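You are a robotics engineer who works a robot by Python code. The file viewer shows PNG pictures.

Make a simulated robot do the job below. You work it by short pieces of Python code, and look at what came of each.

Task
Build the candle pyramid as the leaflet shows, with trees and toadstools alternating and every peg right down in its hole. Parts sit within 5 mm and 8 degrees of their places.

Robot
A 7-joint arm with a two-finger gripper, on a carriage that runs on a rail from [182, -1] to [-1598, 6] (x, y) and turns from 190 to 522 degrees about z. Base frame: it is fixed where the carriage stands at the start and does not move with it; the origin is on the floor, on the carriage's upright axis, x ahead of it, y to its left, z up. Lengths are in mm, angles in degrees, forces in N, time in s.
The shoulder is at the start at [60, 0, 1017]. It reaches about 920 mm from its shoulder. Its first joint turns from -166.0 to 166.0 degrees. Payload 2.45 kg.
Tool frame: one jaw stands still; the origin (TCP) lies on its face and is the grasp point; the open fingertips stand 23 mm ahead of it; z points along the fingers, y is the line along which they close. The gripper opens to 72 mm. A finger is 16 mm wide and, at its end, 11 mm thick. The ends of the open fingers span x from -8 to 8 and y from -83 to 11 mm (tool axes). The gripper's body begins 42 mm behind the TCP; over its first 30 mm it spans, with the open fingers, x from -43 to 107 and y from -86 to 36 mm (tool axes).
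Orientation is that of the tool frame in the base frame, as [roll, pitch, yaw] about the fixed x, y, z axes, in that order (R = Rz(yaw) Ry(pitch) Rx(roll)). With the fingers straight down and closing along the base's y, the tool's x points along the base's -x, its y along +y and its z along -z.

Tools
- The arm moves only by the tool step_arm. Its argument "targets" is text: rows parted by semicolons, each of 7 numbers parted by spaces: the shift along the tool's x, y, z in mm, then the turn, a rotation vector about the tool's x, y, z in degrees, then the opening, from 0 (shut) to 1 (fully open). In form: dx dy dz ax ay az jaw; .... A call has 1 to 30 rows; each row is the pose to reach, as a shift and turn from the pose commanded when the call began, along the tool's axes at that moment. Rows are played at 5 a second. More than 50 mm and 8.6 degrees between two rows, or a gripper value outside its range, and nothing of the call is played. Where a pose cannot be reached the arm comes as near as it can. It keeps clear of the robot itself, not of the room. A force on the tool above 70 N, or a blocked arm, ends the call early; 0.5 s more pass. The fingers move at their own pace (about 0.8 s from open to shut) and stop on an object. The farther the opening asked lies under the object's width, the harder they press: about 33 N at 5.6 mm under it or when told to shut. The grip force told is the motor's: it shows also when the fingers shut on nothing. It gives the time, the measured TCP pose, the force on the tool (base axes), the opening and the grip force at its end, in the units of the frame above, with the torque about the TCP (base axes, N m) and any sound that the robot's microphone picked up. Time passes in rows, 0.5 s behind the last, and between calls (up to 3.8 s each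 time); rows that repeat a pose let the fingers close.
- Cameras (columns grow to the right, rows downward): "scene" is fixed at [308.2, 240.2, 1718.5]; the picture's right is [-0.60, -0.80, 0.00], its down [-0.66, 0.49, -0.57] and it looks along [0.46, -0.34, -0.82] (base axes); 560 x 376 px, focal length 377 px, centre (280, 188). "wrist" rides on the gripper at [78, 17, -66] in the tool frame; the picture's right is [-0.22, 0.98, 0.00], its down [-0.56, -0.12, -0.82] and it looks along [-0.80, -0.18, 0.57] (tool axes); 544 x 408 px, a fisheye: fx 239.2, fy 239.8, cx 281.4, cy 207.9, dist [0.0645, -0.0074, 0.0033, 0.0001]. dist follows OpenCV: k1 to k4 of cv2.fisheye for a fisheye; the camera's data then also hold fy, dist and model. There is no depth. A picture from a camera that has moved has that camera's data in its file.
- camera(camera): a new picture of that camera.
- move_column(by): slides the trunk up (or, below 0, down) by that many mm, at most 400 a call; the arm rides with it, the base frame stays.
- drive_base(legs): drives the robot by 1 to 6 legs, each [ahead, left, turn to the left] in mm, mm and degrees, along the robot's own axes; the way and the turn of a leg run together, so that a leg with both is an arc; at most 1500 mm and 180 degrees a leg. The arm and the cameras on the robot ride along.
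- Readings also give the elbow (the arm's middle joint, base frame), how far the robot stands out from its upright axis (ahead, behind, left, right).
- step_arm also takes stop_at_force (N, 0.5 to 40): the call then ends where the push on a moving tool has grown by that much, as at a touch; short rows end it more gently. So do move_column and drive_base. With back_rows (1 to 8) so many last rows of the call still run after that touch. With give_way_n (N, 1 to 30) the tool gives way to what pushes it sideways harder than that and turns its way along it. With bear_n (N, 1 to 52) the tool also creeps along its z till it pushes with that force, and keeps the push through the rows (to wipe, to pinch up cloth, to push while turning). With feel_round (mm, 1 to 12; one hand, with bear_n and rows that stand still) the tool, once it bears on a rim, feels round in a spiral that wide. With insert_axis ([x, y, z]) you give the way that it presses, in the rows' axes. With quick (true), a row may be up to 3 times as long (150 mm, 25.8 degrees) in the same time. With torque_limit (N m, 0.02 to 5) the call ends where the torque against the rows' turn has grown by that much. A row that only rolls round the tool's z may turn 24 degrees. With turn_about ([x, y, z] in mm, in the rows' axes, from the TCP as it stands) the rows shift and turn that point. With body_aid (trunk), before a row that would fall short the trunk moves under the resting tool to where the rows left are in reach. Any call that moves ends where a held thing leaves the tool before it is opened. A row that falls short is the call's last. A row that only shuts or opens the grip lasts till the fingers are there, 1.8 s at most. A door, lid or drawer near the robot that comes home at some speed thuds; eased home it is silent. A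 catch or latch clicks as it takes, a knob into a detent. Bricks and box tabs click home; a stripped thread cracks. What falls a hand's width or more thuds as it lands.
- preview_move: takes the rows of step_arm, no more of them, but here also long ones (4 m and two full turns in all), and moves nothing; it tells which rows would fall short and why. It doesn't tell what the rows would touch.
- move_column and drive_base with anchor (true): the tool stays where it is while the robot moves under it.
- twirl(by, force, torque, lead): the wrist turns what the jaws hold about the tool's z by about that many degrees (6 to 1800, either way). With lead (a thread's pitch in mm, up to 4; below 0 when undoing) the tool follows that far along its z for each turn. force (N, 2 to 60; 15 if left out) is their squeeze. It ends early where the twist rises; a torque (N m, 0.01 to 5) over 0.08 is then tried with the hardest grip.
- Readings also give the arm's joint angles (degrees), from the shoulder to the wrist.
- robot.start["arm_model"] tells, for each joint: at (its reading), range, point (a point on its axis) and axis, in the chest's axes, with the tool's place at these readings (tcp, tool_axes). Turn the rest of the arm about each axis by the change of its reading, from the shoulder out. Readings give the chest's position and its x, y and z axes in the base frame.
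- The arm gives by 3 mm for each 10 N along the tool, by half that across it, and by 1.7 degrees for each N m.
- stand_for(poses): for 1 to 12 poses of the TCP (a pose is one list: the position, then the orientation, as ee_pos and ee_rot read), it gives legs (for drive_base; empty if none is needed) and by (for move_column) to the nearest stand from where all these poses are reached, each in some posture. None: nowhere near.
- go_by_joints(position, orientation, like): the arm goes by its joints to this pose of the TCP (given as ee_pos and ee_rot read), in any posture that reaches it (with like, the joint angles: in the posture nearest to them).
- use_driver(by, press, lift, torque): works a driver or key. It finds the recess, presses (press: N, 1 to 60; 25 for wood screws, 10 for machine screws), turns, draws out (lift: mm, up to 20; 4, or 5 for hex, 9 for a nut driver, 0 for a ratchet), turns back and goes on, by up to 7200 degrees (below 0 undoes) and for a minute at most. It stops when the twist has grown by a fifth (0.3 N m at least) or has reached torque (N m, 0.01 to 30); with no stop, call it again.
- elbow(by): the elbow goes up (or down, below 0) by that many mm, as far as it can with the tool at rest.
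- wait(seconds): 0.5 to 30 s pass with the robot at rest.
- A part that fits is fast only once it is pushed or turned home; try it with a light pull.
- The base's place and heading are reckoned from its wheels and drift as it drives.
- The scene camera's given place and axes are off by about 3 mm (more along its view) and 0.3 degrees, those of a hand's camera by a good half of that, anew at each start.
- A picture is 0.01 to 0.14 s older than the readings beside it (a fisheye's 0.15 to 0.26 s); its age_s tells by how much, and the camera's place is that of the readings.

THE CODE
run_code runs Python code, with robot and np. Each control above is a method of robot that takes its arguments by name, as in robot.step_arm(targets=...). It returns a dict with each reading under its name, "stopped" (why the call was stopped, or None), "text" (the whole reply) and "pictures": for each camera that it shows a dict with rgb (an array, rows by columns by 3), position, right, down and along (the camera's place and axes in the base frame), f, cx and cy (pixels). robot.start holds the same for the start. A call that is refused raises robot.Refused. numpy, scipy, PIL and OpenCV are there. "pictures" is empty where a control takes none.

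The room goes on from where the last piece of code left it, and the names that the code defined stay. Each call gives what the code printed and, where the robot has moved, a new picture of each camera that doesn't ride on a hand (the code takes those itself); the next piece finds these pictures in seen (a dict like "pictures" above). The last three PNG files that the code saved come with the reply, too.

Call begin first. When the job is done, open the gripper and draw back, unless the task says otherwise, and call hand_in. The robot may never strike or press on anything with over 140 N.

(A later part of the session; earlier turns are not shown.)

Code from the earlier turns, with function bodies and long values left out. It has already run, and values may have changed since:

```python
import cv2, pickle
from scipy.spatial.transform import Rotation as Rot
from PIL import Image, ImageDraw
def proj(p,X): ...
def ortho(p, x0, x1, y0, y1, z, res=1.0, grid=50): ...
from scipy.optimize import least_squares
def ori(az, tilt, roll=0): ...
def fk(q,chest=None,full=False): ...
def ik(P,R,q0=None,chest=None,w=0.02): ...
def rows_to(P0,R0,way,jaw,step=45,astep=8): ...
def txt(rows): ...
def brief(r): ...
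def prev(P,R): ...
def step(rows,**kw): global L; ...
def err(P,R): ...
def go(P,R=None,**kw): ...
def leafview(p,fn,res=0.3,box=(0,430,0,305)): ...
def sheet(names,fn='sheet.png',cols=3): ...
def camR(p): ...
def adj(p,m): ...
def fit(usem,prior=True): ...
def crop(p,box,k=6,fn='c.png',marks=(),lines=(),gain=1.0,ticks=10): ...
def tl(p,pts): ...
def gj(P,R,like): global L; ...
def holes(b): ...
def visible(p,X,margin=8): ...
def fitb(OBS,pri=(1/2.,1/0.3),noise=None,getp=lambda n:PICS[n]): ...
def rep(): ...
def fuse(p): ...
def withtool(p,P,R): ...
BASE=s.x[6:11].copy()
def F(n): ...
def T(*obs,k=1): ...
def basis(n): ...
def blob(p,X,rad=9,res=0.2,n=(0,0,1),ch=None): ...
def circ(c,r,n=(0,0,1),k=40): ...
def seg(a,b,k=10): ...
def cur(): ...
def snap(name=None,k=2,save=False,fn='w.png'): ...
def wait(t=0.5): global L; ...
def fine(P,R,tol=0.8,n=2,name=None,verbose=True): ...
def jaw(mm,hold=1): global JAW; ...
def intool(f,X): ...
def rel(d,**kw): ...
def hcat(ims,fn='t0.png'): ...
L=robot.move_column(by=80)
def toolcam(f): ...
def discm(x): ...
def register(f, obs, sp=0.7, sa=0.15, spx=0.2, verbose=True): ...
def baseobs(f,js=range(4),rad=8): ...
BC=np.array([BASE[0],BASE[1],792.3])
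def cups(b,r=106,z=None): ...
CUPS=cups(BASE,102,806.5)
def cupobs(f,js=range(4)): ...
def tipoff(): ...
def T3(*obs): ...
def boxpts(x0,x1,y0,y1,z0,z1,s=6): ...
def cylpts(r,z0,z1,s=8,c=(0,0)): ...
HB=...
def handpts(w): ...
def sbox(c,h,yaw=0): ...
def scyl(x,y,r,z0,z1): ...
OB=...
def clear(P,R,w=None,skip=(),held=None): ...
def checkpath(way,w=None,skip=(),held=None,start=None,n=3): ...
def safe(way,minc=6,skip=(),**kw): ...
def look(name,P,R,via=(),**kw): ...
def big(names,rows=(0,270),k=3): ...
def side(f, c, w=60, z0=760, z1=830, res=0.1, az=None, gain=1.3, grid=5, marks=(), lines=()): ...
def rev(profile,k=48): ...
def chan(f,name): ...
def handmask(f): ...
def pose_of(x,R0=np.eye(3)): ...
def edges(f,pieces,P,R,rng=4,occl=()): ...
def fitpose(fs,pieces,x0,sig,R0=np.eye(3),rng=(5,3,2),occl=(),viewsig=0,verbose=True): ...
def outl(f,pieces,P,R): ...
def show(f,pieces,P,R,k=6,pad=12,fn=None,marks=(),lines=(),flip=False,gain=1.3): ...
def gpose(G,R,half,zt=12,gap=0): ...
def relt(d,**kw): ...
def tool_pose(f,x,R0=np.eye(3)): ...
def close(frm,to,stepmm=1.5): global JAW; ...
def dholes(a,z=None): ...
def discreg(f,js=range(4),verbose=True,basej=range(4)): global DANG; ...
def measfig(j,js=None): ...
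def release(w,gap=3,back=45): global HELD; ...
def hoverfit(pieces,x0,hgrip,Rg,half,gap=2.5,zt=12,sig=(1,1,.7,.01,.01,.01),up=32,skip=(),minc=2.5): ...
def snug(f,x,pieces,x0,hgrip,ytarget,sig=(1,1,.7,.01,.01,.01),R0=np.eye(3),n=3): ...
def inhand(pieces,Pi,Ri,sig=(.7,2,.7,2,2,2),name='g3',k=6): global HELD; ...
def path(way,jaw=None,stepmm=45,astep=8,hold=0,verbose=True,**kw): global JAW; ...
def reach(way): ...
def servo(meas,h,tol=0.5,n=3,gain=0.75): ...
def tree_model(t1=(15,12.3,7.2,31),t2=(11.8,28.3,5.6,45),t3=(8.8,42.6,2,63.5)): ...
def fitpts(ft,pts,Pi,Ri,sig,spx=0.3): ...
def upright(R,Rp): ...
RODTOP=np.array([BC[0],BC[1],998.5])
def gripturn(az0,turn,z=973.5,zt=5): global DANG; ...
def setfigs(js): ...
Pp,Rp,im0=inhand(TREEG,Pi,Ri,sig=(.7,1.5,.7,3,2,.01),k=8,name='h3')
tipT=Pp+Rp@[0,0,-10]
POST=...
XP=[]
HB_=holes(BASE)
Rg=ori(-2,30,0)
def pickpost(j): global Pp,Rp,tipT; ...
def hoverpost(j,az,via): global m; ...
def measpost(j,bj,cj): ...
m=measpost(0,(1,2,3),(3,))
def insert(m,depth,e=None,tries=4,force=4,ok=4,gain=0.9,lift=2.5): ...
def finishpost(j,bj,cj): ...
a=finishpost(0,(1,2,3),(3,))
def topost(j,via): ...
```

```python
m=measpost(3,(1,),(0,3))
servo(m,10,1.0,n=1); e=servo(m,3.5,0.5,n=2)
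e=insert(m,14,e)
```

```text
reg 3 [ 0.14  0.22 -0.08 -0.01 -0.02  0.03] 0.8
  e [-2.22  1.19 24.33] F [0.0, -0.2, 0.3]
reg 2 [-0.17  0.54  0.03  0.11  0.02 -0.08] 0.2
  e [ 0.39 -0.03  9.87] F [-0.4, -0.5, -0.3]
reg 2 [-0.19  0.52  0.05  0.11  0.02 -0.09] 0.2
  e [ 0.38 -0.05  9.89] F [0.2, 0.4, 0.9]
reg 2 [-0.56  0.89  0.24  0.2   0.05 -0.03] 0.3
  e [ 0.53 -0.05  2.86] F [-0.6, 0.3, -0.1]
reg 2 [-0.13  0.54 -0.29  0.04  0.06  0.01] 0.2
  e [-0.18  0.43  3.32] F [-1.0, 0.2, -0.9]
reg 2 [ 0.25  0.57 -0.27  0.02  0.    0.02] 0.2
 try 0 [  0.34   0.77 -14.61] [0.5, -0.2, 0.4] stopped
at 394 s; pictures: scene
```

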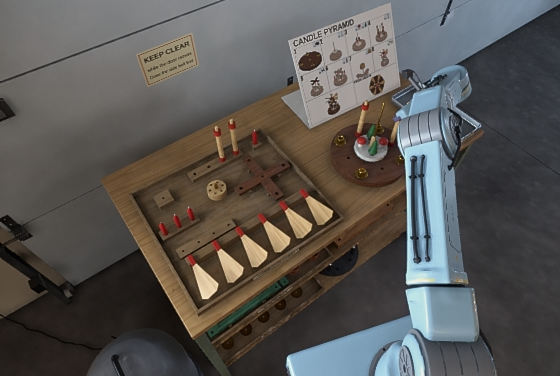

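```python
a=finishpost(3,(1,),(0,3))
topost(2,[([660,-520,1050],ori(0,30,0)),([680,-330,1050],ori(-5,30,0))]); pickpost(2)
hcat([a,Image.open('t0.png').copy()],'t1.png')
hoverpost(1,-20,[([820,-280,1010],None)])
```

```text
pos [745.1, -559.7, 928.4] rot [179.5, -30.2, 8.4] F [-0.1, 0.1, 9.8] M [0.23, 0.03, -0.01] w 20.5 gf 32.1 stop None
reg 2 [-0.66  0.29 -0.2   0.03  0.11 -0.05] 0.2
[  0.38   0.8  -14.59] [-0.3, -0.5, 8.9]
jaw 25.6 0.1 F [-0.5, 0.0, -0.5] None
pos [725.2, -563.9, 962.5] rot [179.6, -30.1, 8.2] F [-0.3, 0.4, 0.3] M [0.0, 0.0, 0.01] w 31.7 gf 0.1 stop None
reg 3 [-0.38  0.59 -0.6  -0.04  0.03 -0.04] 1.0
fit [ 749.6  -548.24  788.52    0.18    0.22   -0.  ] [(90, -0.08, 0.23)] 
[ 749.65 -548.17  788.31]
pos [995.9, -83.7, 961.1] rot [179.4, -30.1, -1.6] F [0.0, 0.2, 0.3] M [0.02, -0.01, 0.02] w 31.7 gf 0.1 stop None
fit [1028.93  -71.01  784.52    0.15   -0.11    0.  ] [(98, -0.03, 0.17)] 
pos [1023.6, -84.2, 920.3] rot [179.9, -30.0, -1.8] F [0.6, 0.3, -0.7] M [-0.01, -0.02, 0.0] w 31.7 gf 0.0 stop None
fit [1028.32  -69.92  784.08    0.56    0.09    0.  ] [(63, 0.12, 0.23)] 
grip point in tool [ -0.89 -12.77  10.59]
fit [1028.04  -69.87  784.43    0.57    0.08    0.  ] [(72, -0.01, 0.23)] 
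grip point in tool [ -1.29 -11.26  11.95]
closed 20.5 31.8 F [-0.7, 0.6, 0.0] None
pos [1022.7, -82.3, 933.3] rot [-179.9, -30.0, -1.9] F [-0.2, -0.2, -0.2] M [-0.01, 0.0, 0.0] w 20.5 gf 32.5 stop None
pos [1024.6, -83.0, 959.1] rot [-179.9, -30.0, -1.9] F [-0.5, 0.0, -0.1] M [-0.03, 0.01, 0.01] w 20.5 gf 32.1 stop None
fit [-65.42 -11.85 122.78   0.62  -0.01   0.  ] [(45, 0.02, 0.16)] 
[-65.38 -12.54 122.75] [-72.43 -12.12 134.89]
pos [820.2, -276.9, 1011.1] rot [179.0, -29.9, -19.6] F [1.6, -0.3, 1.3] M [-0.01, -0.01, -0.02] w 20.5 gf 32.2 stop None
pos [781.0, -407.1, 963.6] rot [178.8, -30.2, -19.6] F [0.2, -0.8, 0.0] M [0.01, 0.01, 0.0] w 20.5 gf 32.3 stop None
[-9.1, 58.7, -46.5, 87.4, -83.0, -47.6, -64.0] [580.5, -115.7, 1283.0]
at 419 s; pictures: scene, t1.png, t0.png
```

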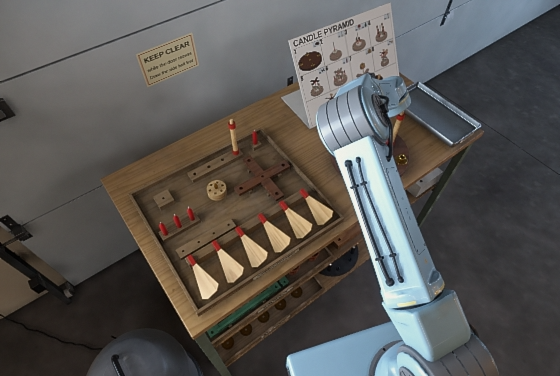

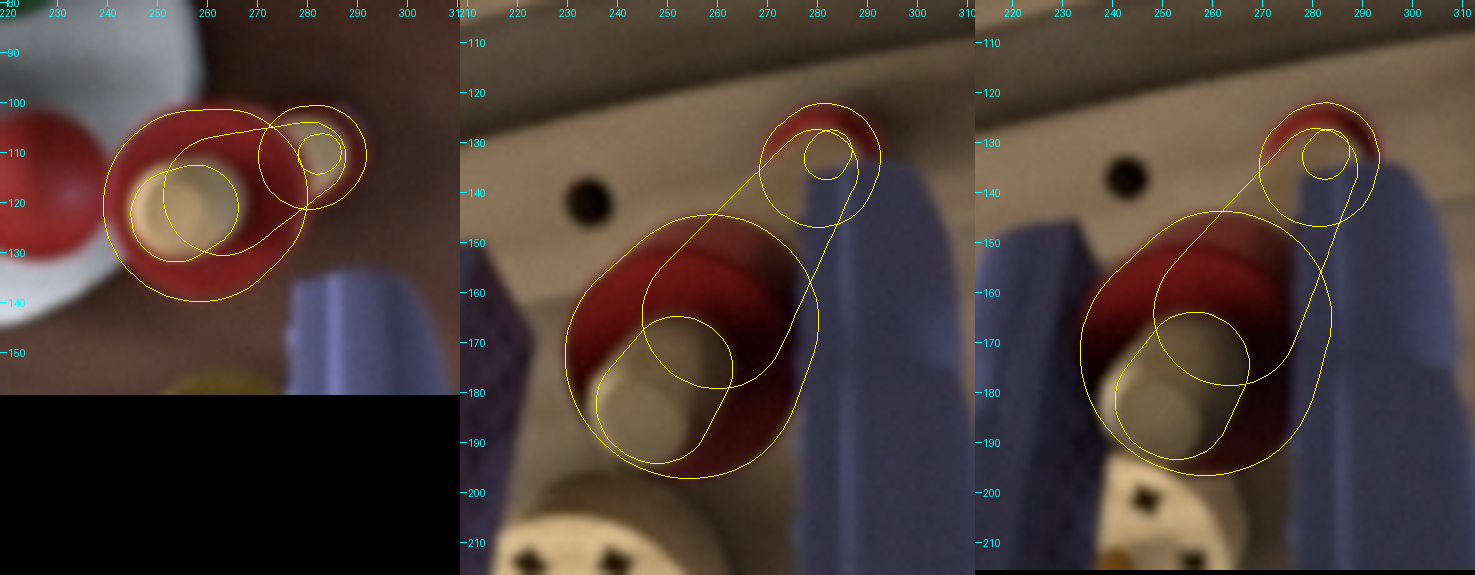

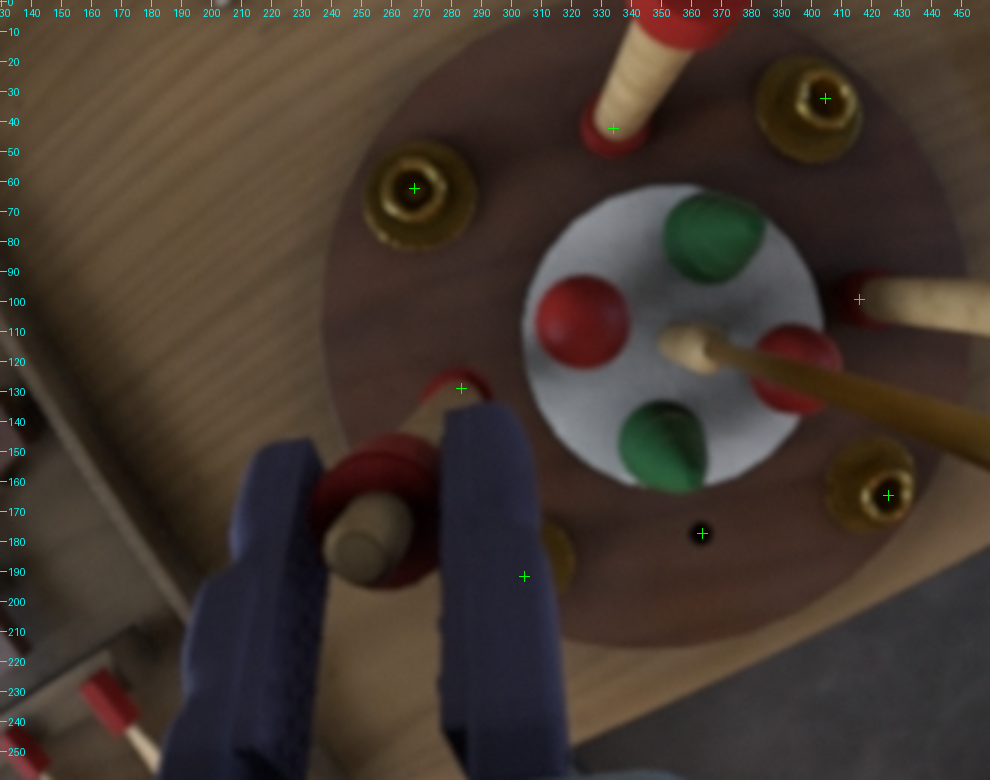

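```python
print(tipT); Pp2,Rp2,b=inhand(POST,Pp,Rp,sig=(.5,1,.5,1,1,.01),k=5,name='p2'); t2=Pp2+Rp2@[0,0,-14]; print(t2); tipT=(tipT+t2)/2
m=measpost(1,(2,),(0,3))
servo(m,10,1.0,n=1); e=servo(m,3.5,0.5,n=2)
e=insert(m,14,e)
```

```text
[-72.43 -12.12 134.89]
fit [-65.34 -11.87 122.9    0.1   -0.01   0.  ] [(44, 0.01, 0.23)] 
[-72.35 -12.17 135.01]
reg 3 [ 0.48 -0.58  0.32  0.01  0.17  0.04] 1.3
  e [-0.6  -2.56 22.75] F [-0.3, 0.2, -0.3]
reg 3 [0.36 0.55 0.65 0.09 0.16 0.05] 1.5
  e [-0.3   0.87 10.05] F [0.7, 0.4, 0.0]
reg 3 [0.3  0.57 0.87 0.07 0.15 0.05] 1.4
  e [-0.38  0.77 10.36] F [0.2, -0.9, 0.1]
reg 3 [ 0.26 -0.06  0.59  0.1   0.2   0.01] 1.1
  e [ 0.24 -0.27  4.51] F [0.1, 0.3, -0.3]
reg 3 [0.36 0.28 0.74 0.06 0.17 0.11] 1.2
 try 0 [ 0.86  0.7  -1.91] [0.4, 1.0, -1.1] stopped
reg 3 [0.01 0.51 0.64 0.11 0.21 0.06] 1.1
 try 1 [ 0.06 -1.    0.43] [0.5, 0.4, 0.9] stopped
reg 3 [0.28 0.59 0.24 0.05 0.19 0.2 ] 1.8
 try 2 [  0.19   0.74 -13.7 ] [0.6, 0.9, 0.8] stopped
at 432 s; pictures: scene
```

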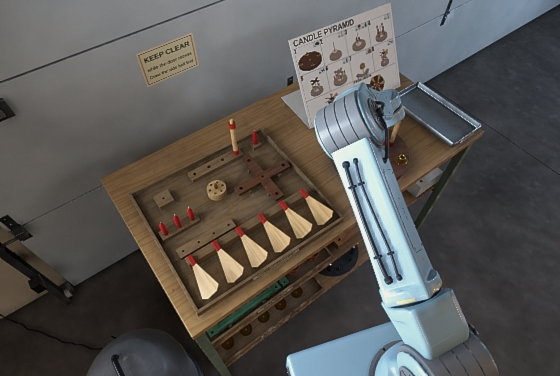

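```python
a=finishpost(1,(2,),(0,3))
topost(3,[([800,-250,1040],ori(-10,30,0))]); pickpost(3)
hcat([a,Image.open('t0.png').copy()],'t1.png')
hoverpost(2,-45,[([740,-260,1010],ori(-30,30,0)),([670,-390,1010],None)])
```

```text
pos [782.3, -404.0, 927.6] rot [178.6, -30.3, -19.6] F [0.4, 0.3, 0.4] M [0.15, -0.14, -0.02] w 20.5 gf 32.4 stop stopped in row 5: the force on the tool changed by as much as was asked; the commanded pose now lies on the row's line, as far along as the tool got
reg 3 [0.43 0.57 0.43 0.09 0.24 0.19] 1.8
[  0.24   0.68 -13.58] [1.0, 1.8, 0.9]
jaw 25.3 0.0 F [0.3, 0.7, -0.2] None
pos [761.7, -400.2, 967.1] rot [178.8, -30.3, -19.6] F [0.6, -1.1, 0.0] M [0.07, 0.01, -0.03] w 31.6 gf 0.1 stop None
reg 3 [0.12 0.69 0.71 0.1  0.16 0.11] 1.6
fit [ 789.77 -397.53  789.08    0.12    0.01    0.  ] [(94, -0.09, 0.19)] 
[ 789.88 -397.38  788.31]
pos [997.4, -133.7, 960.6] rot [179.7, -29.9, -1.6] F [0.2, -1.5, -1.0] M [0.01, -0.01, 0.01] w 31.6 gf 0.0 stop None
fit [1027.15 -120.52  784.3     0.16    0.04    0.  ] [(98, 0.01, 0.18)] 
pos [1018.7, -135.5, 922.4] rot [-179.9, -30.2, -1.9] F [0.8, 0.8, -0.6] M [0.0, 0.03, 0.02] w 31.6 gf 0.1 stop None
fit [1026.57 -120.37  783.68    0.29   -0.      0.  ] [(71, 0.15, 0.3)] 
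grip point in tool [  1.54 -14.34  13.06]
fit [1027.49 -120.57  783.81    0.29    0.      0.  ] [(76, 0.07, 0.28)] 
grip point in tool [  0.35 -11.03  13.45]
closed 20.5 32.3 F [0.0, -0.5, 0.4] None
pos [1019.9, -130.8, 932.2] rot [-179.9, -30.2, -1.9] F [0.3, 0.8, -0.7] M [-0.01, -0.01, -0.04] w 20.5 gf 32.7 stop None
pos [1019.7, -129.8, 958.5] rot [-179.9, -30.2, -1.9] F [0.5, -0.4, -0.5] M [0.03, 0.0, -0.01] w 20.5 gf 32.5 stop None
fit [-63.62 -10.72 124.45   0.36  -0.02   0.  ] [(51, -0.03, 0.21)] 
[-64.05 -11.6  124.06] [-70.67 -10.86 136.55]
pos [672.0, -392.3, 1014.2] rot [179.1, -30.1, -44.5] F [0.7, -0.2, -1.2] M [0.0, -0.02, 0.01] w 20.5 gf 31.7 stop None
pos [679.3, -451.4, 966.1] rot [179.5, -30.4, -44.8] F [0.1, -0.1, -0.6] M [0.01, 0.0, 0.0] w 20.5 gf 32.0 stop None
[-8.1, 55.6, -50.5, 100.5, -78.9, -38.8, -59.7] [567.0, -118.9, 1305.8]
at 457 s; pictures: scene, t1.png, t0.png
```

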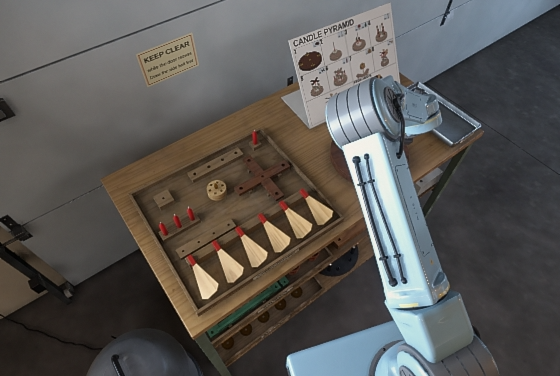

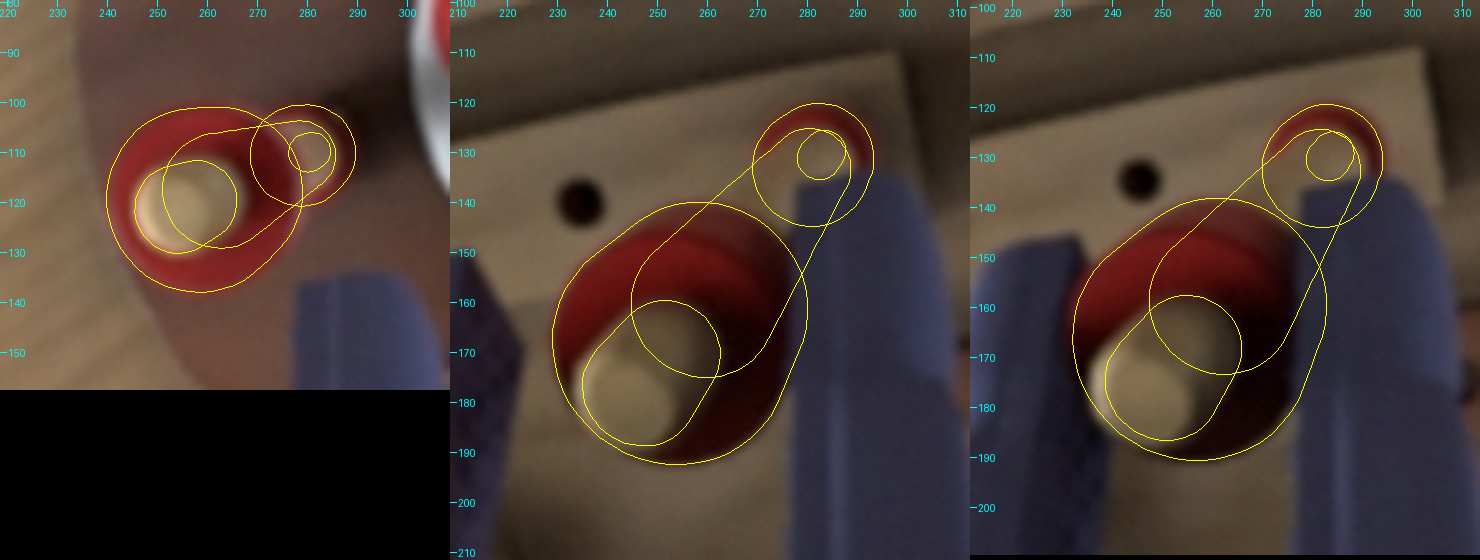

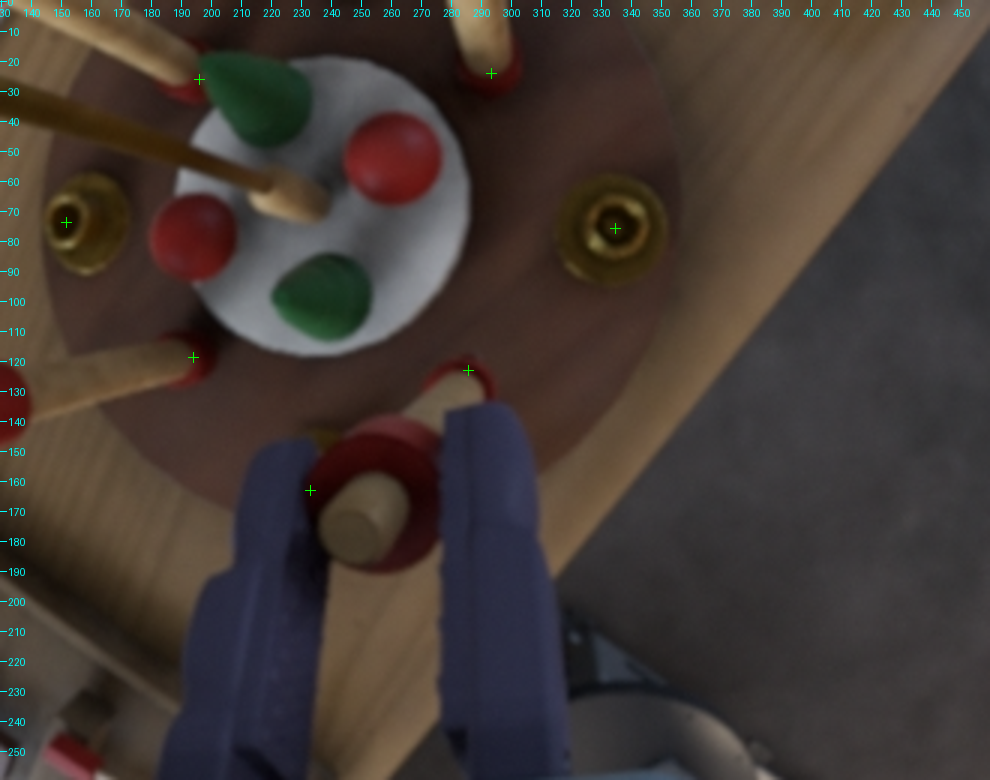

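```python
m=measpost(2,(),(0,2))
servo(m,10,1.0,n=1); e=servo(m,3.5,0.5,n=2)
e=insert(m,14,e,force=6)
```

```text
reg 2 [-0.1   0.62 -0.12  0.12  0.01 -0.13] 0.3
  e [-2.8   3.68 23.91] F [-1.2, -0.7, 0.3]
reg 2 [-0.18  0.44 -0.05  0.08  0.02 -0.11] 0.2
  e [ 1.31 -0.56  8.44] F [0.0, -0.2, -0.5]
reg 2 [-0.12  0.47 -0.11  0.08  0.02 -0.07] 0.2
  e [ 1.37 -0.53  8.48] F [0.1, 0.4, -0.5]
reg 2 [ 0.6   0.64 -0.52  0.11 -0.04 -0.09] 0.3
  e [ 1.1  -0.3   3.95] F [0.3, -0.3, -0.7]
reg 2 [ 0.42  0.73 -0.35  0.12 -0.04 -0.09] 0.3
  e [0.34 0.29 3.54] F [0.4, 0.5, -0.7]
reg 2 [-0.08  1.08 -0.69  0.16  0.08 -0.16] 0.3
 try 0 [ -0.17   1.26 -14.57] [0.6, 0.5, 1.2] stopped
at 466 s; pictures: scene
```

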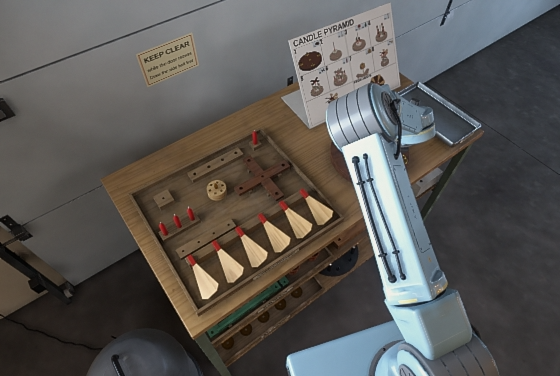

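```python
a=finishpost(2,(),(0,2))
HB['body']=boxpts(-43,24,-86,36,-72,-42)
P0,R0=cur()
look('c0',[830,-150,900],ori(-2,20,0),via=[(P0+[0,0,60],R0),([760,-250,1020],ori(-15,25,0))])
look('c1',[850,-110,880],ori(-20,10,0))
look('c2',[800,-140,860],ori(10,40,0))
ims=[ortho(F(n),790,995,-235,-30,797,0.4,20) for n in ('c0','c1','c2')]; hcat(ims); a.save('t1.png')
```

```text
pos [681.3, -455.1, 928.0] rot [179.7, -30.5, -44.9] F [-0.7, 0.8, 0.6] M [0.04, -0.04, 0.0] w 20.5 gf 32.9 stop stopped in row 5: the force on the tool changed by as much as was asked; the commanded pose now lies on the row's line, as far along as the tool got
reg 2 [-0.    0.99 -0.74  0.14  0.09 -0.09] 0.3
[  0.03   0.99 -14.67] [-0.3, 0.0, 0.0]
jaw 25.7 0.1 F [0.2, -0.6, 0.2] None
pos [664.0, -441.3, 967.1] rot [179.6, -30.1, -44.8] F [0.1, -0.4, 0.2] M [-0.01, 0.0, 0.01] w 32.2 gf 0.1 stop None
reg 2 [-0.08  0.89 -0.21  0.18  0.01 -0.1 ] 0.3
fit [ 694.43 -452.92  788.67    0.01   -0.09    0.  ] [(97, -0.1, 0.21)] 
[ 694.37 -452.66  788.31]
c0 [-32.4, 59.2, -41.2, 95.8, -90.6, -41.6, -60.4] [595.3, 31.8, 1278.9]
c1 [-38.1, 66.9, -47.1, 84.1, -104.4, -53.0, -14.9] [604.8, 72.8, 1231.9]
c2 [-28.7, 62.3, -36.4, 109.9, -36.6, -56.8, -116.6] [605.8, 16.8, 1262.5]
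at 479 s; pictures: scene, t0.png, t1.png
```

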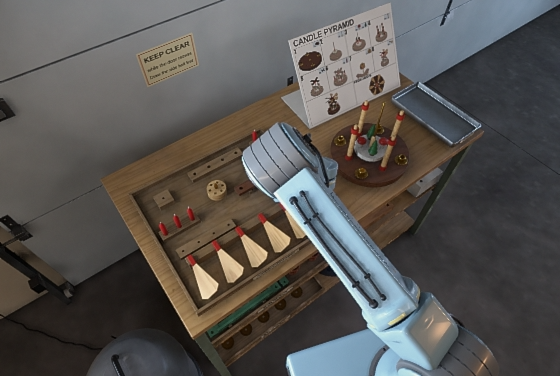

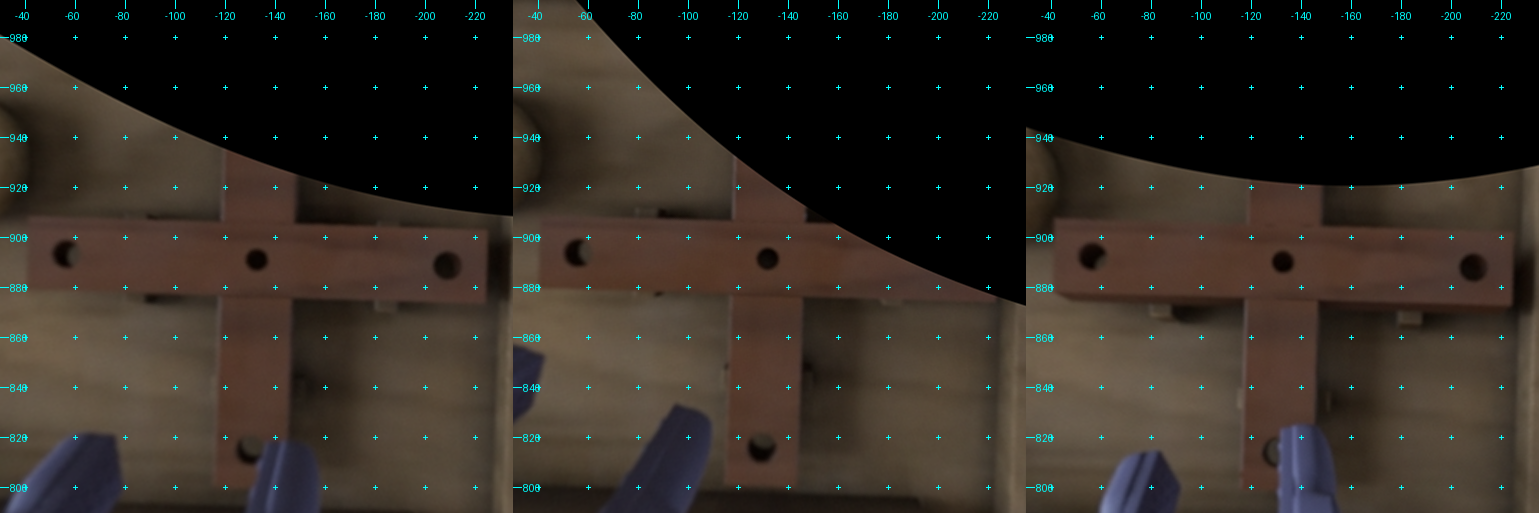

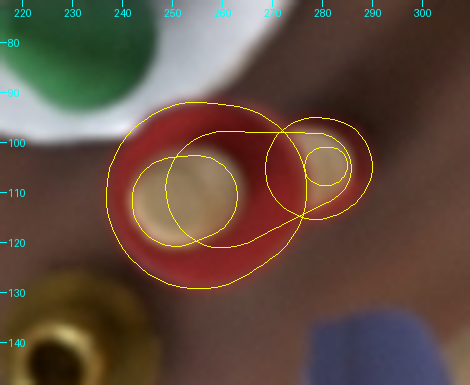

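```python
def circfit(f,X,r,n=(0,0,1),w=2.2,it=3,minc=8,fixr=False,mask=True,sel=None):
    X=np.array(X,float); e1,e2,_=basis(n); I=f['rgb'].astype(np.float32); th=np.linspace(0,2*np.pi,48,endpoint=False)
    D=np.cos(th)[:,None]*e1+np.sin(th)[:,None]*e2; s=np.linspace(-w,w,23)
    if mask and f.get('hm') is None: f['hm']=handmask(f)
    for _ in range(it):
        Q=X+D[:,None,:]*(r+s)[None,:,None]; uv=proj(f,Q).astype(np.float32)
        C=cv2.remap(I,uv[...,0],uv[...,1],cv2.INTER_LINEAR)
        hm=cv2.remap(f['hm'],uv[...,0],uv[...,1],cv2.INTER_NEAREST,borderValue=1).max(1) if mask else np.zeros(48)
        ci=C[:,:3].mean(1);co=C[:,-3:].mean(1);d=ci-co;cn=np.linalg.norm(d,axis=1)
        fr=np.clip(((C-co[:,None])*d[:,None]).sum(2)/(cn[:,None]**2+1e-6),0,1)
        rr=r-w+np.trapezoid(fr,s,axis=1); wt=np.clip(cn/25,0,1)*(cn>minc)*(hm==0)
        if sel is not None: wt=wt*sel(D)
        if (wt>0).sum()<10: return None
        A=np.c_[np.cos(th),np.sin(th),np.ones(48)]; w2=wt.copy()
        for k in range(5):
            A2=np.vstack([A*w2[:,None],[0,0,100 if fixr else .3]]); b=np.r_[(rr-r)*w2,0]
            sol=np.linalg.lstsq(A2,b,rcond=None)[0]; res=rr-r-A@sol; w2=wt/np.sqrt(1+(res/0.2)**2)
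        X=X+sol[0]*e1+sol[1]*e2; r=r+sol[2]
    return proj(f,X),X,r,float(np.median(abs(res[wt>0]))),int((wt>0).sum())
def crossh(x): return np.array([[x[0],x[1],x[2]]]+[[x[0]+78*np.cos(np.radians(x[3]+90*j)),x[1]+78*np.sin(np.radians(x[3]+90*j)),x[2]] for j in range(4)])
xc=np.array([891,-132.5,793.5,-1.7]); CO=[]
fs={n:F(n) for n in ['c0','c1','c2','t5','t1']}
for n,g in fs.items():
    for j,h in enumerate(crossh(xc)):
        if not visible(g,h,6): continue
        o=circfit(g,h,4.3 if j==0 else 5.7)
        if o: print(n,j,o[1]-h,round(o[2],2),round(o[3],2),o[4]); CO.append((n,j,o[0]))
nm=list(fs)
s=least_squares(lambda x:np.r_[np.ravel([(proj(fs[n],crossh(x)[j]+x[4+3*nm.index(n):7+3*nm.index(n)])-u)/.25 for n,j,u in CO]),x[4:]/.7],np.r_[xc,np.zeros(15)],loss='soft_l1');print(s.x,s.cost); xc=s.x[:4]
hcat([side(F('f0'),(891,-40),60,760,810,az=90,res=.12),side(F('c2'),(877,-95),90,760,810,az=-1.7,res=.12),side(F('t5'),(799,-130),60,760,810,az=-1.7,res=.12)])
```

```text
c0 0 [0.49 0.59 0.  ] 4.28 0.04 48
c0 2 [ 0.54 -0.01  0.  ] 5.52 0.05 48
c0 4 [0.42 1.01 0.  ] 5.57 0.03 48
c1 0 [0.35 1.14 0.  ] 4.43 0.01 48
c1 2 [0.45 0.51 0.  ] 5.63 0.05 48
c1 3 [1.24 1.24 0.  ] 5.81 0.12 48
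c2 0 [0.88 0.47 0.  ] 4.33 0.03 48
c2 2 [0.9  0.45 0.  ] 5.33 0.07 48
c2 4 [0.88 0.67 0.  ] 5.55 0.04 48
t5 0 [-0.56  0.7   0.  ] 4.16 0.03 48
t5 1 [-1.31  0.94  0.  ] 5.29 0.04 48
t5 2 [-0.37  0.22  0.  ] 5.3 0.04 48
t5 4 [-0.71  1.09  0.  ] 5.49 0.04 48
t1 0 [0.68 0.38 0.  ] 3.82 0.03 48
t1 1 [-0.21  0.81  0.  ] 5.67 0.07 48
t1 2 [0.64 0.06 0.  ] 5.72 0.1 48
t1 4 [0.77 0.71 0.  ] 5.41 0.02 48
[ 891.6  -131.81  792.35   -1.73   -0.02    0.07   -0.08   -0.27    0.63
   -0.33    0.42   -0.12    0.83   -0.43   -0.33   -0.01    0.31   -0.13
   -0.15] 4.644536676942526
at 479 s; pictures: t0.png
```

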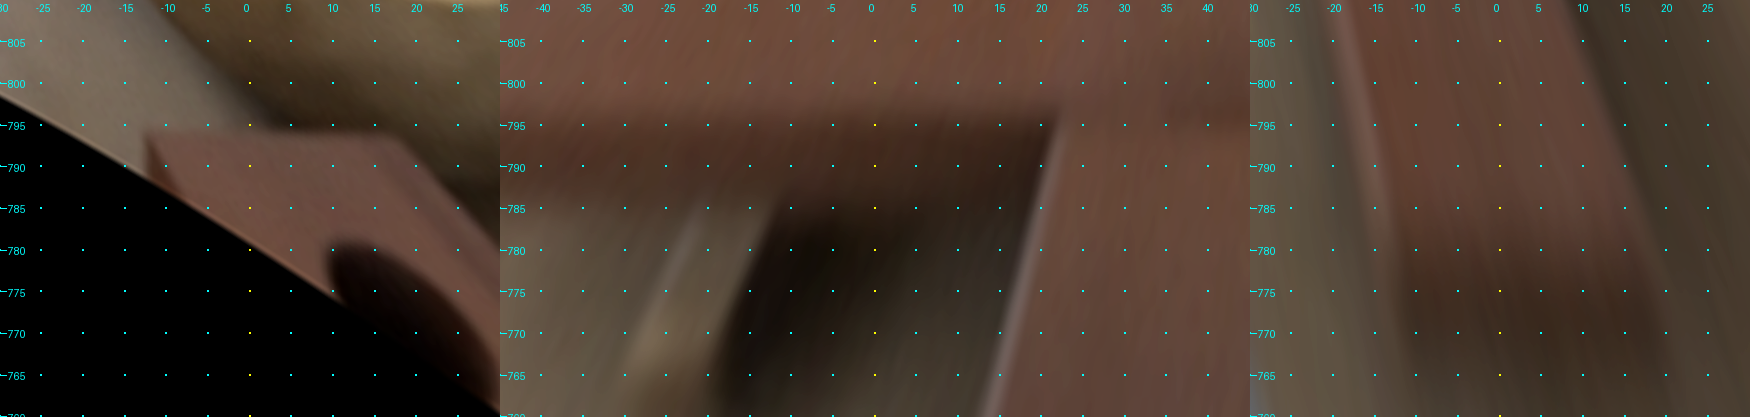

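```python
OB['cross1']=sbox([891.6,-131.8,786.4],[94,15,6],-1.73);OB['cross2']=sbox([891.6,-131.8,786.4],[15,94,6],-1.73)
Rg=ori(xc[3],0,0); Gc=np.array(xc[:3])-Rg[:,0]*40; Pg=gpose(Gc,Rg,15,11.5,3); jaw(42)
print(reach([(Pg+[0,0,50],Rg),(Pg,Rg)]),clear(Pg,Rg,42)[:4])
R2=ori(BASE[3],0,0); P2=gpose(np.array([*BC[:2],1030])-R2[:,0]*40,R2,15,11.5,0); print(ik(P2,R2,[0,65,-60,60,-110,-70,0]),ik(P2-[0,0,95],R2,[0,65,-60,60,-110,-70,0]))
safe([(Pg+[0,0,70],Rg),(Pg+[0,0,25],Rg)]); f=fine(Pg+[0,0,25],Rg,n=1); print(L['joint angles'])
def crossfit(f,x0,sig=(2,2,1,1),verbose=True):
    x=np.array(x0,float)
    for it in range(2):
        ob=[]
        for j,h in enumerate(crossh(x)):
            if not visible2(f,h): continue
            o=circfit(f,h,4.3 if j==0 else 5.55)
            if o and o[4]>=20 and o[3]<.2: ob.append((j,o[0]))
        s=least_squares(lambda x:np.r_[np.ravel([(proj(f,crossh(x)[j])-u)/.25 for j,u in ob]),(x-x0)/np.array(sig)],x); x=s.x
    if verbose: print('cross',x,[j for j,_ in ob],s.fun[:-4])
    return x
def visible2(f,X):
    u,v=proj(f,X)
    if f.get('hm') is None: f['hm']=handmask(f)
    return 6<v<250 and 6<u<538 and not f['hm'][int(v),int(u)]
x=crossfit(f,xc)
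safe([(gpose(x[:3]-Rg[:,0]*40,Rg,15,11.5,3),Rg)],minc=1.5,stop_at_force=3); wait(); f=snap('c3'); x=crossfit(f,xc); print(intool(f,x[:3]))
crop(f,(40,0,500,260),3,'t0.png',marks=crossh(x))
```

```text
jaw 42.4 0.1 F [0.0, 0.2, -0.9] None
every row is in reach [(3.0, 'ffix', 'cross1'), (10.5, 'fmov', 'cross1'), (15.9, 'ffix', 'floor'), (15.9, 'fmov', 'floor')]
(array([   4.75,   62.19,  -48.31,   54.7 , -109.69,  -93.04,  -20.29]), np.float64(0.004720597152521572)) (array([   3.9 ,   68.79,  -47.46,   59.26, -109.23,  -81.82,  -27.93]), np.float64(0.004432258791158987))
pos [850.0, -148.9, 828.8] rot [179.9, 0.1, -1.9] F [0.1, -0.1, -0.3] M [-0.01, 0.0, -0.01] w 42.4 gf 0.1 stop None
fine 1 [-0.4   0.41  0.44] [ 0.04 -0.07  0.14] F [0.0, 0.3, -0.8]
[-29.6, 74.6, -44.1, 71.5, -107.7, -64.6, -24.3]
cross [ 891.75 -132.25  791.86   -1.74] [0, 2, 3, 4] [-0.49  0.03  0.03 -0.64  0.8   0.62 -0.18  0.09]
pos [851.7, -147.0, 803.6] rot [179.9, 0.1, -1.3] F [-1.1, -1.0, 0.2] M [0.0, 0.0, -0.01] w 42.4 gf 0.1 stop None
cross [ 892.12 -130.95  793.56   -1.77] [0, 2, 3, 4] [ 0.48 -1.04 -0.5   0.25  0.83  1.1  -0.91  0.18]
[ 39.72 -17.21  10.48]
at 485 s; pictures: scene, t0.png
```

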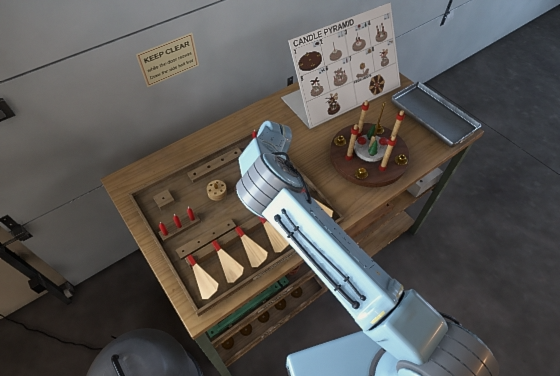

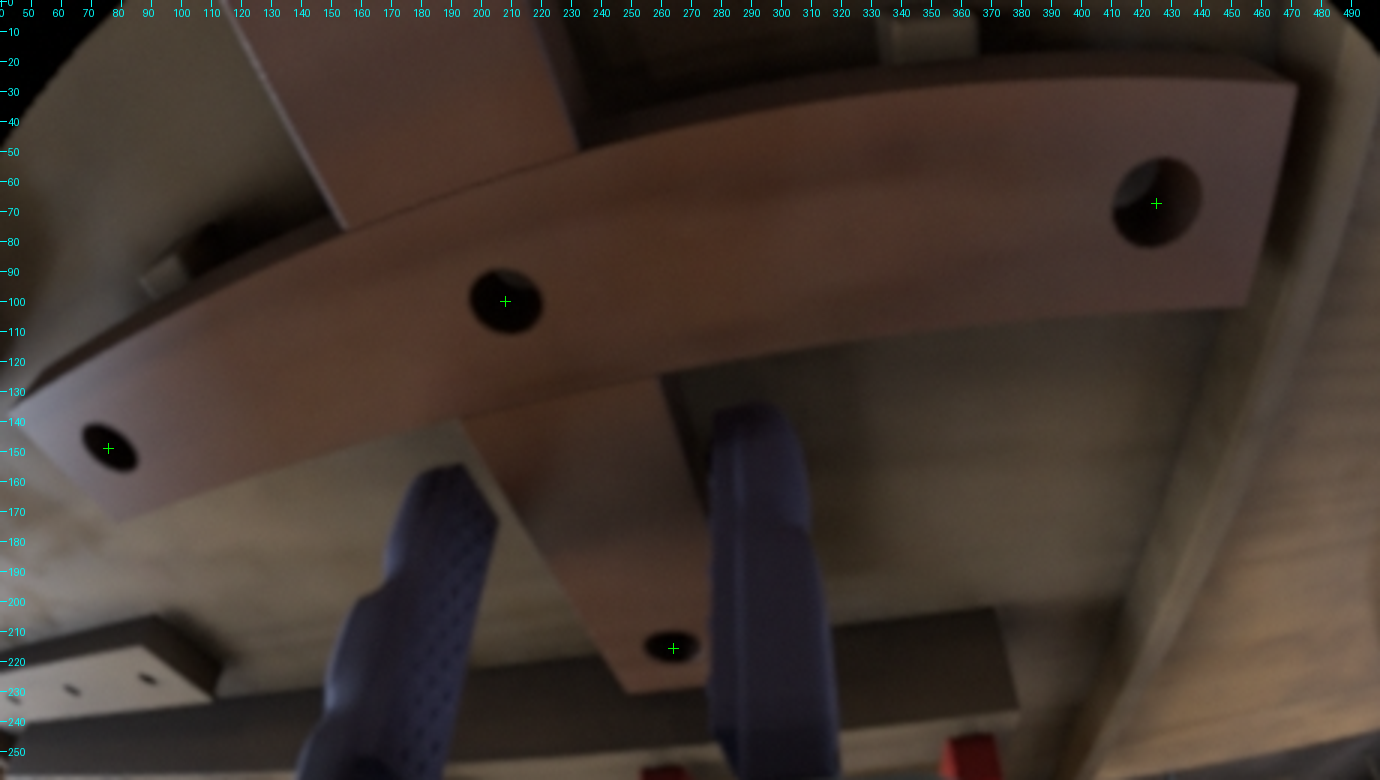

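```python
relt([0,-1.6,-0.7]); close(36,24); rel([0,0,30],stop_at_force=8); del OB['cross1'],OB['cross2']
CH=crossh([0,0,0,0])
def crosshand(Pc,Rc,verbose=True):
    wait(); ft=toolcam(snap('c4'))
    for it in range(3):
        ob=[]
        for j in (0,2,3,4):
            o=circfit(ft,Pc+Rc@CH[j],4.3 if j==0 else 5.55,n=Rc[:,2],w=3 if it==0 else 2.2)
            if o and o[4]>=20 and o[3]<.25: ob.append((j,o[0]))
        s=least_squares(lambda x:np.r_[np.ravel([(proj(ft,x[:3]+pose_of(x,Rc)[1]@CH[j])-u)/.25 for j,u in ob]),(x[:3]-Pc)/3,x[3:]/3],np.r_[Pc,0,0,0]); Pc,Rc=pose_of(s.x,Rc)
    if verbose: print('in hand',Pc,np.degrees(Rot.from_matrix(Rc@np.diag([1,-1,-1])).as_rotvec()),[j for j,_ in ob],s.fun[:-6]*.25)
    return Pc,Rc
Pc,Rc=crosshand(np.array([39.7,-15,11.2]),np.diag([1.,-1,-1])); print(L['wrist_force'],L['moment'])
HELD=Pc+np.vstack([boxpts(-94,94,-15,15,-12,0),boxpts(-15,15,-94,94,-12,0)])@Rc.T
```

```text
pos [853.4, -146.8, 805.3] rot [179.9, 0.0, -1.3] F [-0.3, -0.5, 0.3] M [-0.02, 0.01, -0.01] w 42.4 gf 0.2 stop None
closed 29.1 31.7 F [0.2, 0.3, -0.5] None
pos [853.9, -147.0, 835.0] rot [179.9, 0.1, -1.3] F [0.2, -0.7, -0.3] M [-0.01, 0.03, -0.01] w 29.1 gf 31.9 stop None
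in hand [ 40.49 -14.46  11.8 ] [-0.12  0.35 -0.31] [0, 2, 3, 4] [-0.1  -0.27  0.05  0.14  0.1   0.   -0.03  0.16]
[-0.3, -0.3, 0.0] [-0.01, 0.03, 0.05]
at 490 s; pictures: scene
```

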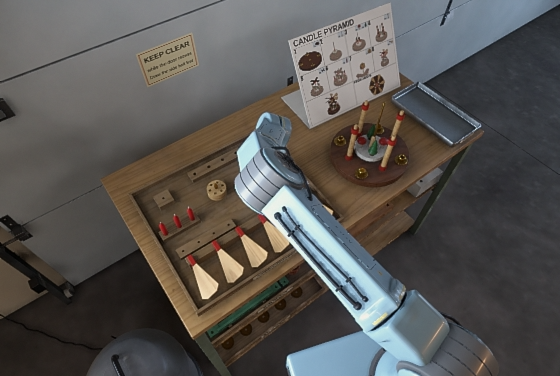

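```python
RC=Rot.from_euler('z',BASE[3],degrees=True).as_matrix()
def crosspose(z,d=(0,0)):
    R=RC@Rc.T; return np.array([BC[0]+d[0],BC[1]+d[1],z])-R@Pc,R
P0,R0=cur(); P1,R1=crosspose(1035)
safe([(P0+[0,0,120],R0),([760,-250,1055],R1),(P1,R1)],stepmm=30); print(L['joint angles'],L['elbow'])
Pc,Rc=crosshand(Pc,Rc); f=F('c4')
TOPS=HB_+[0,0,150]
crop(f,(40,0,500,260),3,'t0.png',marks=[*CUPS,RODTOP],lines=[circ(t,4) for t in TOPS]+[circ(t-[0,0,14],10.7) for t in TOPS],gain=1.4)
```

```text
pos [725.9, -475.4, 1046.2] rot [-179.8, 0.1, -15.7] F [-0.5, -0.2, -0.7] M [-0.01, 0.02, -0.01] w 29.1 gf 32.3 stop None
[4.6, 61.6, -48.5, 55.3, -109.5, -93.5, -19.8] [557.4, -202.5, 1265.2]
in hand [ 40.47 -14.33  11.95] [ 0.01  0.22 -0.24] [0, 2, 3, 4] [ 0.02 -0.02  0.05  0.05 -0.11 -0.    0.03 -0.01]
at 495 s; pictures: scene, t0.png
```

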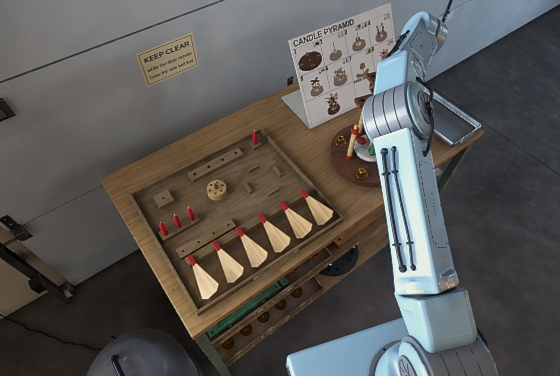

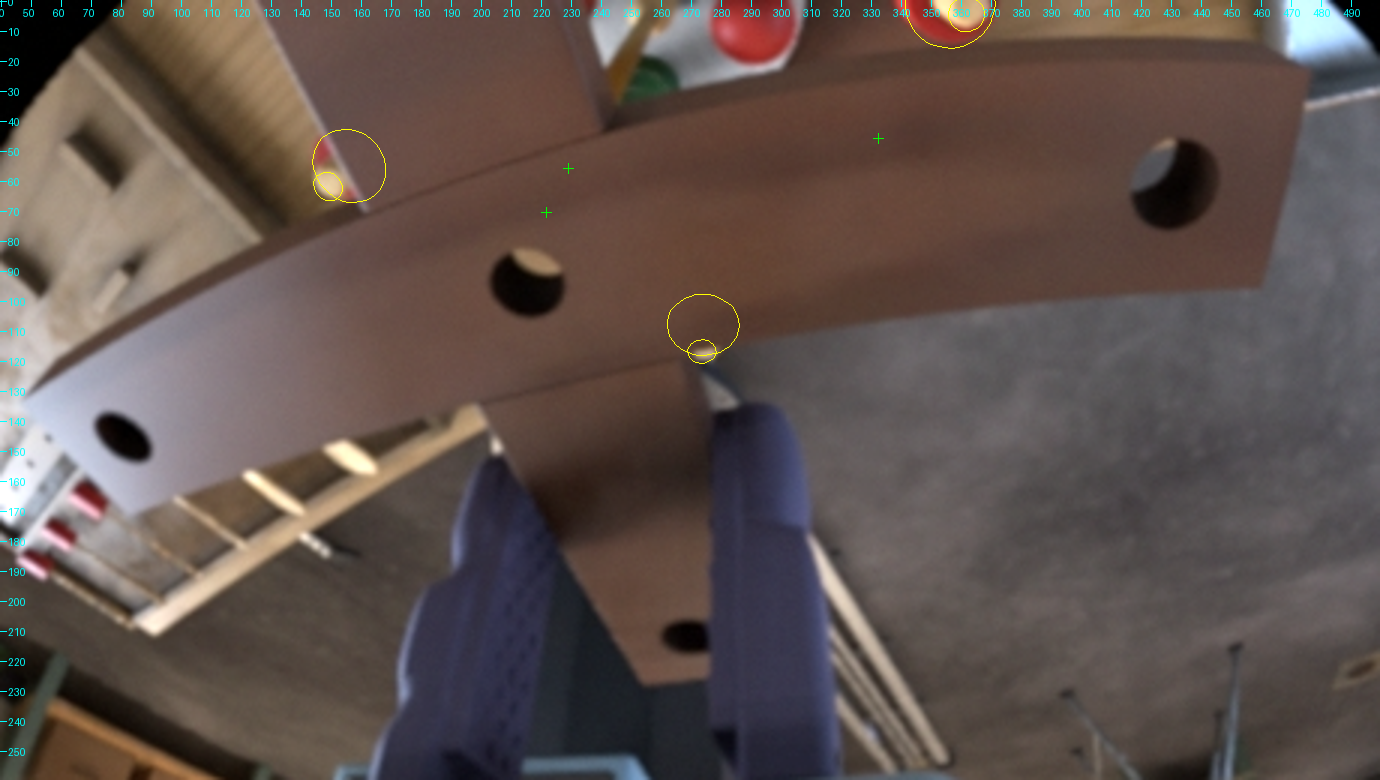

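```python
def crosserr(f):
    P=f['TP']+f['TR']@Pc; R=f['TR']@Rc
    return P-[BC[0],BC[1],0],np.degrees(Rot.from_matrix(R@RC.T).as_rotvec())
P1,R1=crosspose(1016); go(P1,R1,stop_at_force=3); f=fine(P1,R1,n=2,tol=0.9); print(crosserr(f))
r=rel([0,0,-25],stop_at_force=2.5,stepmm=1.5); wait(); f=snap('c5'); print(crosserr(f),L['wrist_force'])
crop(f,(40,0,500,260),3,'t0.png',marks=[*CUPS,RODTOP],lines=[circ(t,4) for t in TOPS]+[circ(t-[0,0,14],10.7) for t in TOPS],gain=1.4)
```

```text
pos [726.9, -477.4, 1027.2] rot [-179.8, 0.1, -15.0] F [0.8, 0.7, -0.4] M [0.01, 0.04, 0.04] w 29.1 gf 32.1 stop None
fine 2 [ 1.15 -0.66 -0.69] [-0.24  0.03 -0.  ] F [-0.2, -0.1, -0.8]
(array([  -1.15,    0.71, 1016.73]), array([ 0.24, -0.03,  0.  ]))
pos [725.4, -476.0, 1005.3] rot [-179.9, 0.2, -15.2] F [0.8, -0.2, -0.4] M [0.0, 0.02, -0.01] w 29.1 gf 32.0 stop None
(array([ -1.61,   0.01, 992.37]), array([ 0.15, -0.  ,  0.05])) [-0.1, 0.1, -0.2]
at 502 s; pictures: scene, t0.png
```

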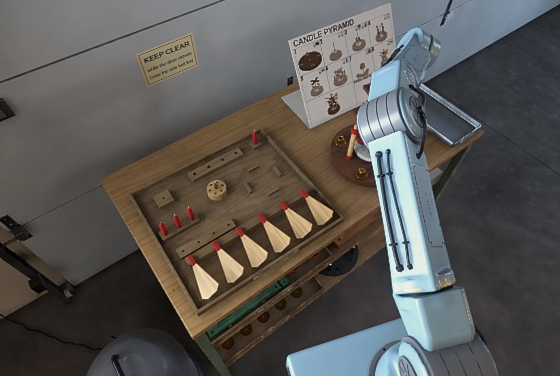

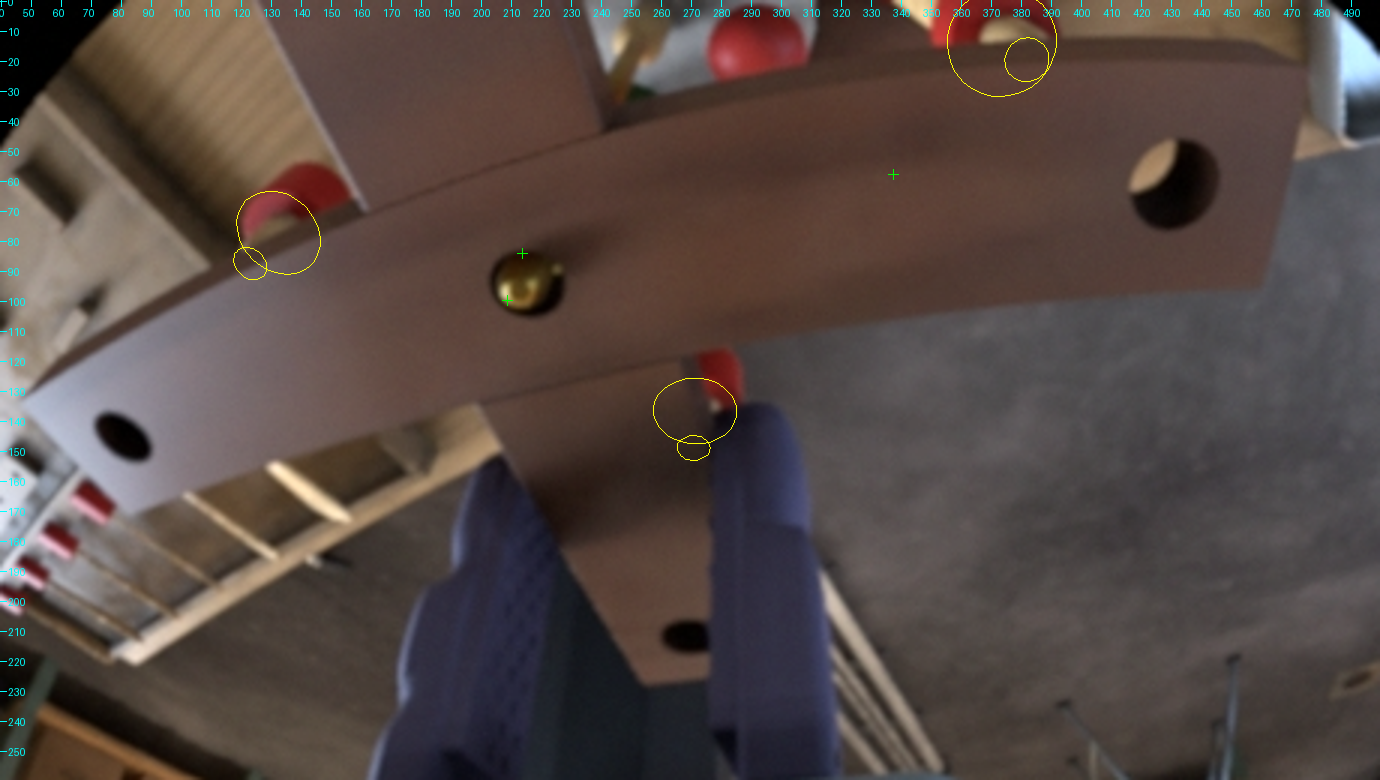

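```python
def shifted(pc,d): return pc[0]+d
ASM=[]
for j in range(4):
    d=HB_[j]-[BC[0],BC[1],BASE[2]]
    k=len(ASM); ASM+=[(POST[0][0]+d,'red',lambda X:True,(k+2,k+1)),(POST[1][0]+d,'red',lambda X:True,(k+2,k+3)),(POST[2][0]+d,None),(POST[3][0]+d,None)]
def crossocc(f):
    P=f['TP']+f['TR']@Pc; R=f['TR']@Rc; o=[]
    for a in np.arange(-94,93,23.5):
        o+=[P+boxpts(a,a+23.5,-16,16,-12.5,0.5,30)@R.T,P+boxpts(-16,16,a,a+23.5,-12.5,0.5,30)@R.T]
    return [q for q in o if (((q-f['position'])@f['along'])>1).all()]
def mcross(f,showit=False):
    x=fitpose([f],ASM,[BC[0],BC[1],BASE[2],0,0,0],(.8,.8,.6,.15,.15,.25),occl=crossocc(f),rng=(4,2.5))
    Pb,Rb=pose_of(x); P=f['TP']+f['TR']@Pc; R=f['TR']@Rc
    e=(P-Pb)@Rb+[0,0,BASE[2]]; a=np.degrees(Rot.from_matrix(Rb.T@R@RC.T).as_rotvec()); print('cross off',e,a,'fused',*crosserr(f))
    if showit: crop(f,(40,0,500,260),3,'t0.png',lines=outl(f,ASM,Pb,Rb),gain=1.4)
    return e,a
P1,R1=crosspose(956); go(P1,R1,stop_at_force=3,stepmm=4); wait(); f=snap('c6'); e,a=mcross(f,True)
```

```text
pos [729.0, -477.4, 969.7] rot [-179.9, 0.2, -15.2] F [0.4, 0.8, -1.1] M [-0.01, 0.04, -0.03] w 29.1 gf 31.7 stop None
fit [ 770.15 -473.71  788.41    0.06    0.04    0.15] [(26, -0.04, 0.12)] 
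cross off [  1.     0.52 957.33] [ 0.09 -0.05 -0.15] fused [  1.52  -0.61 957.42] [ 0.15 -0.   -0.  ]
at 505 s; pictures: scene, t0.png
```

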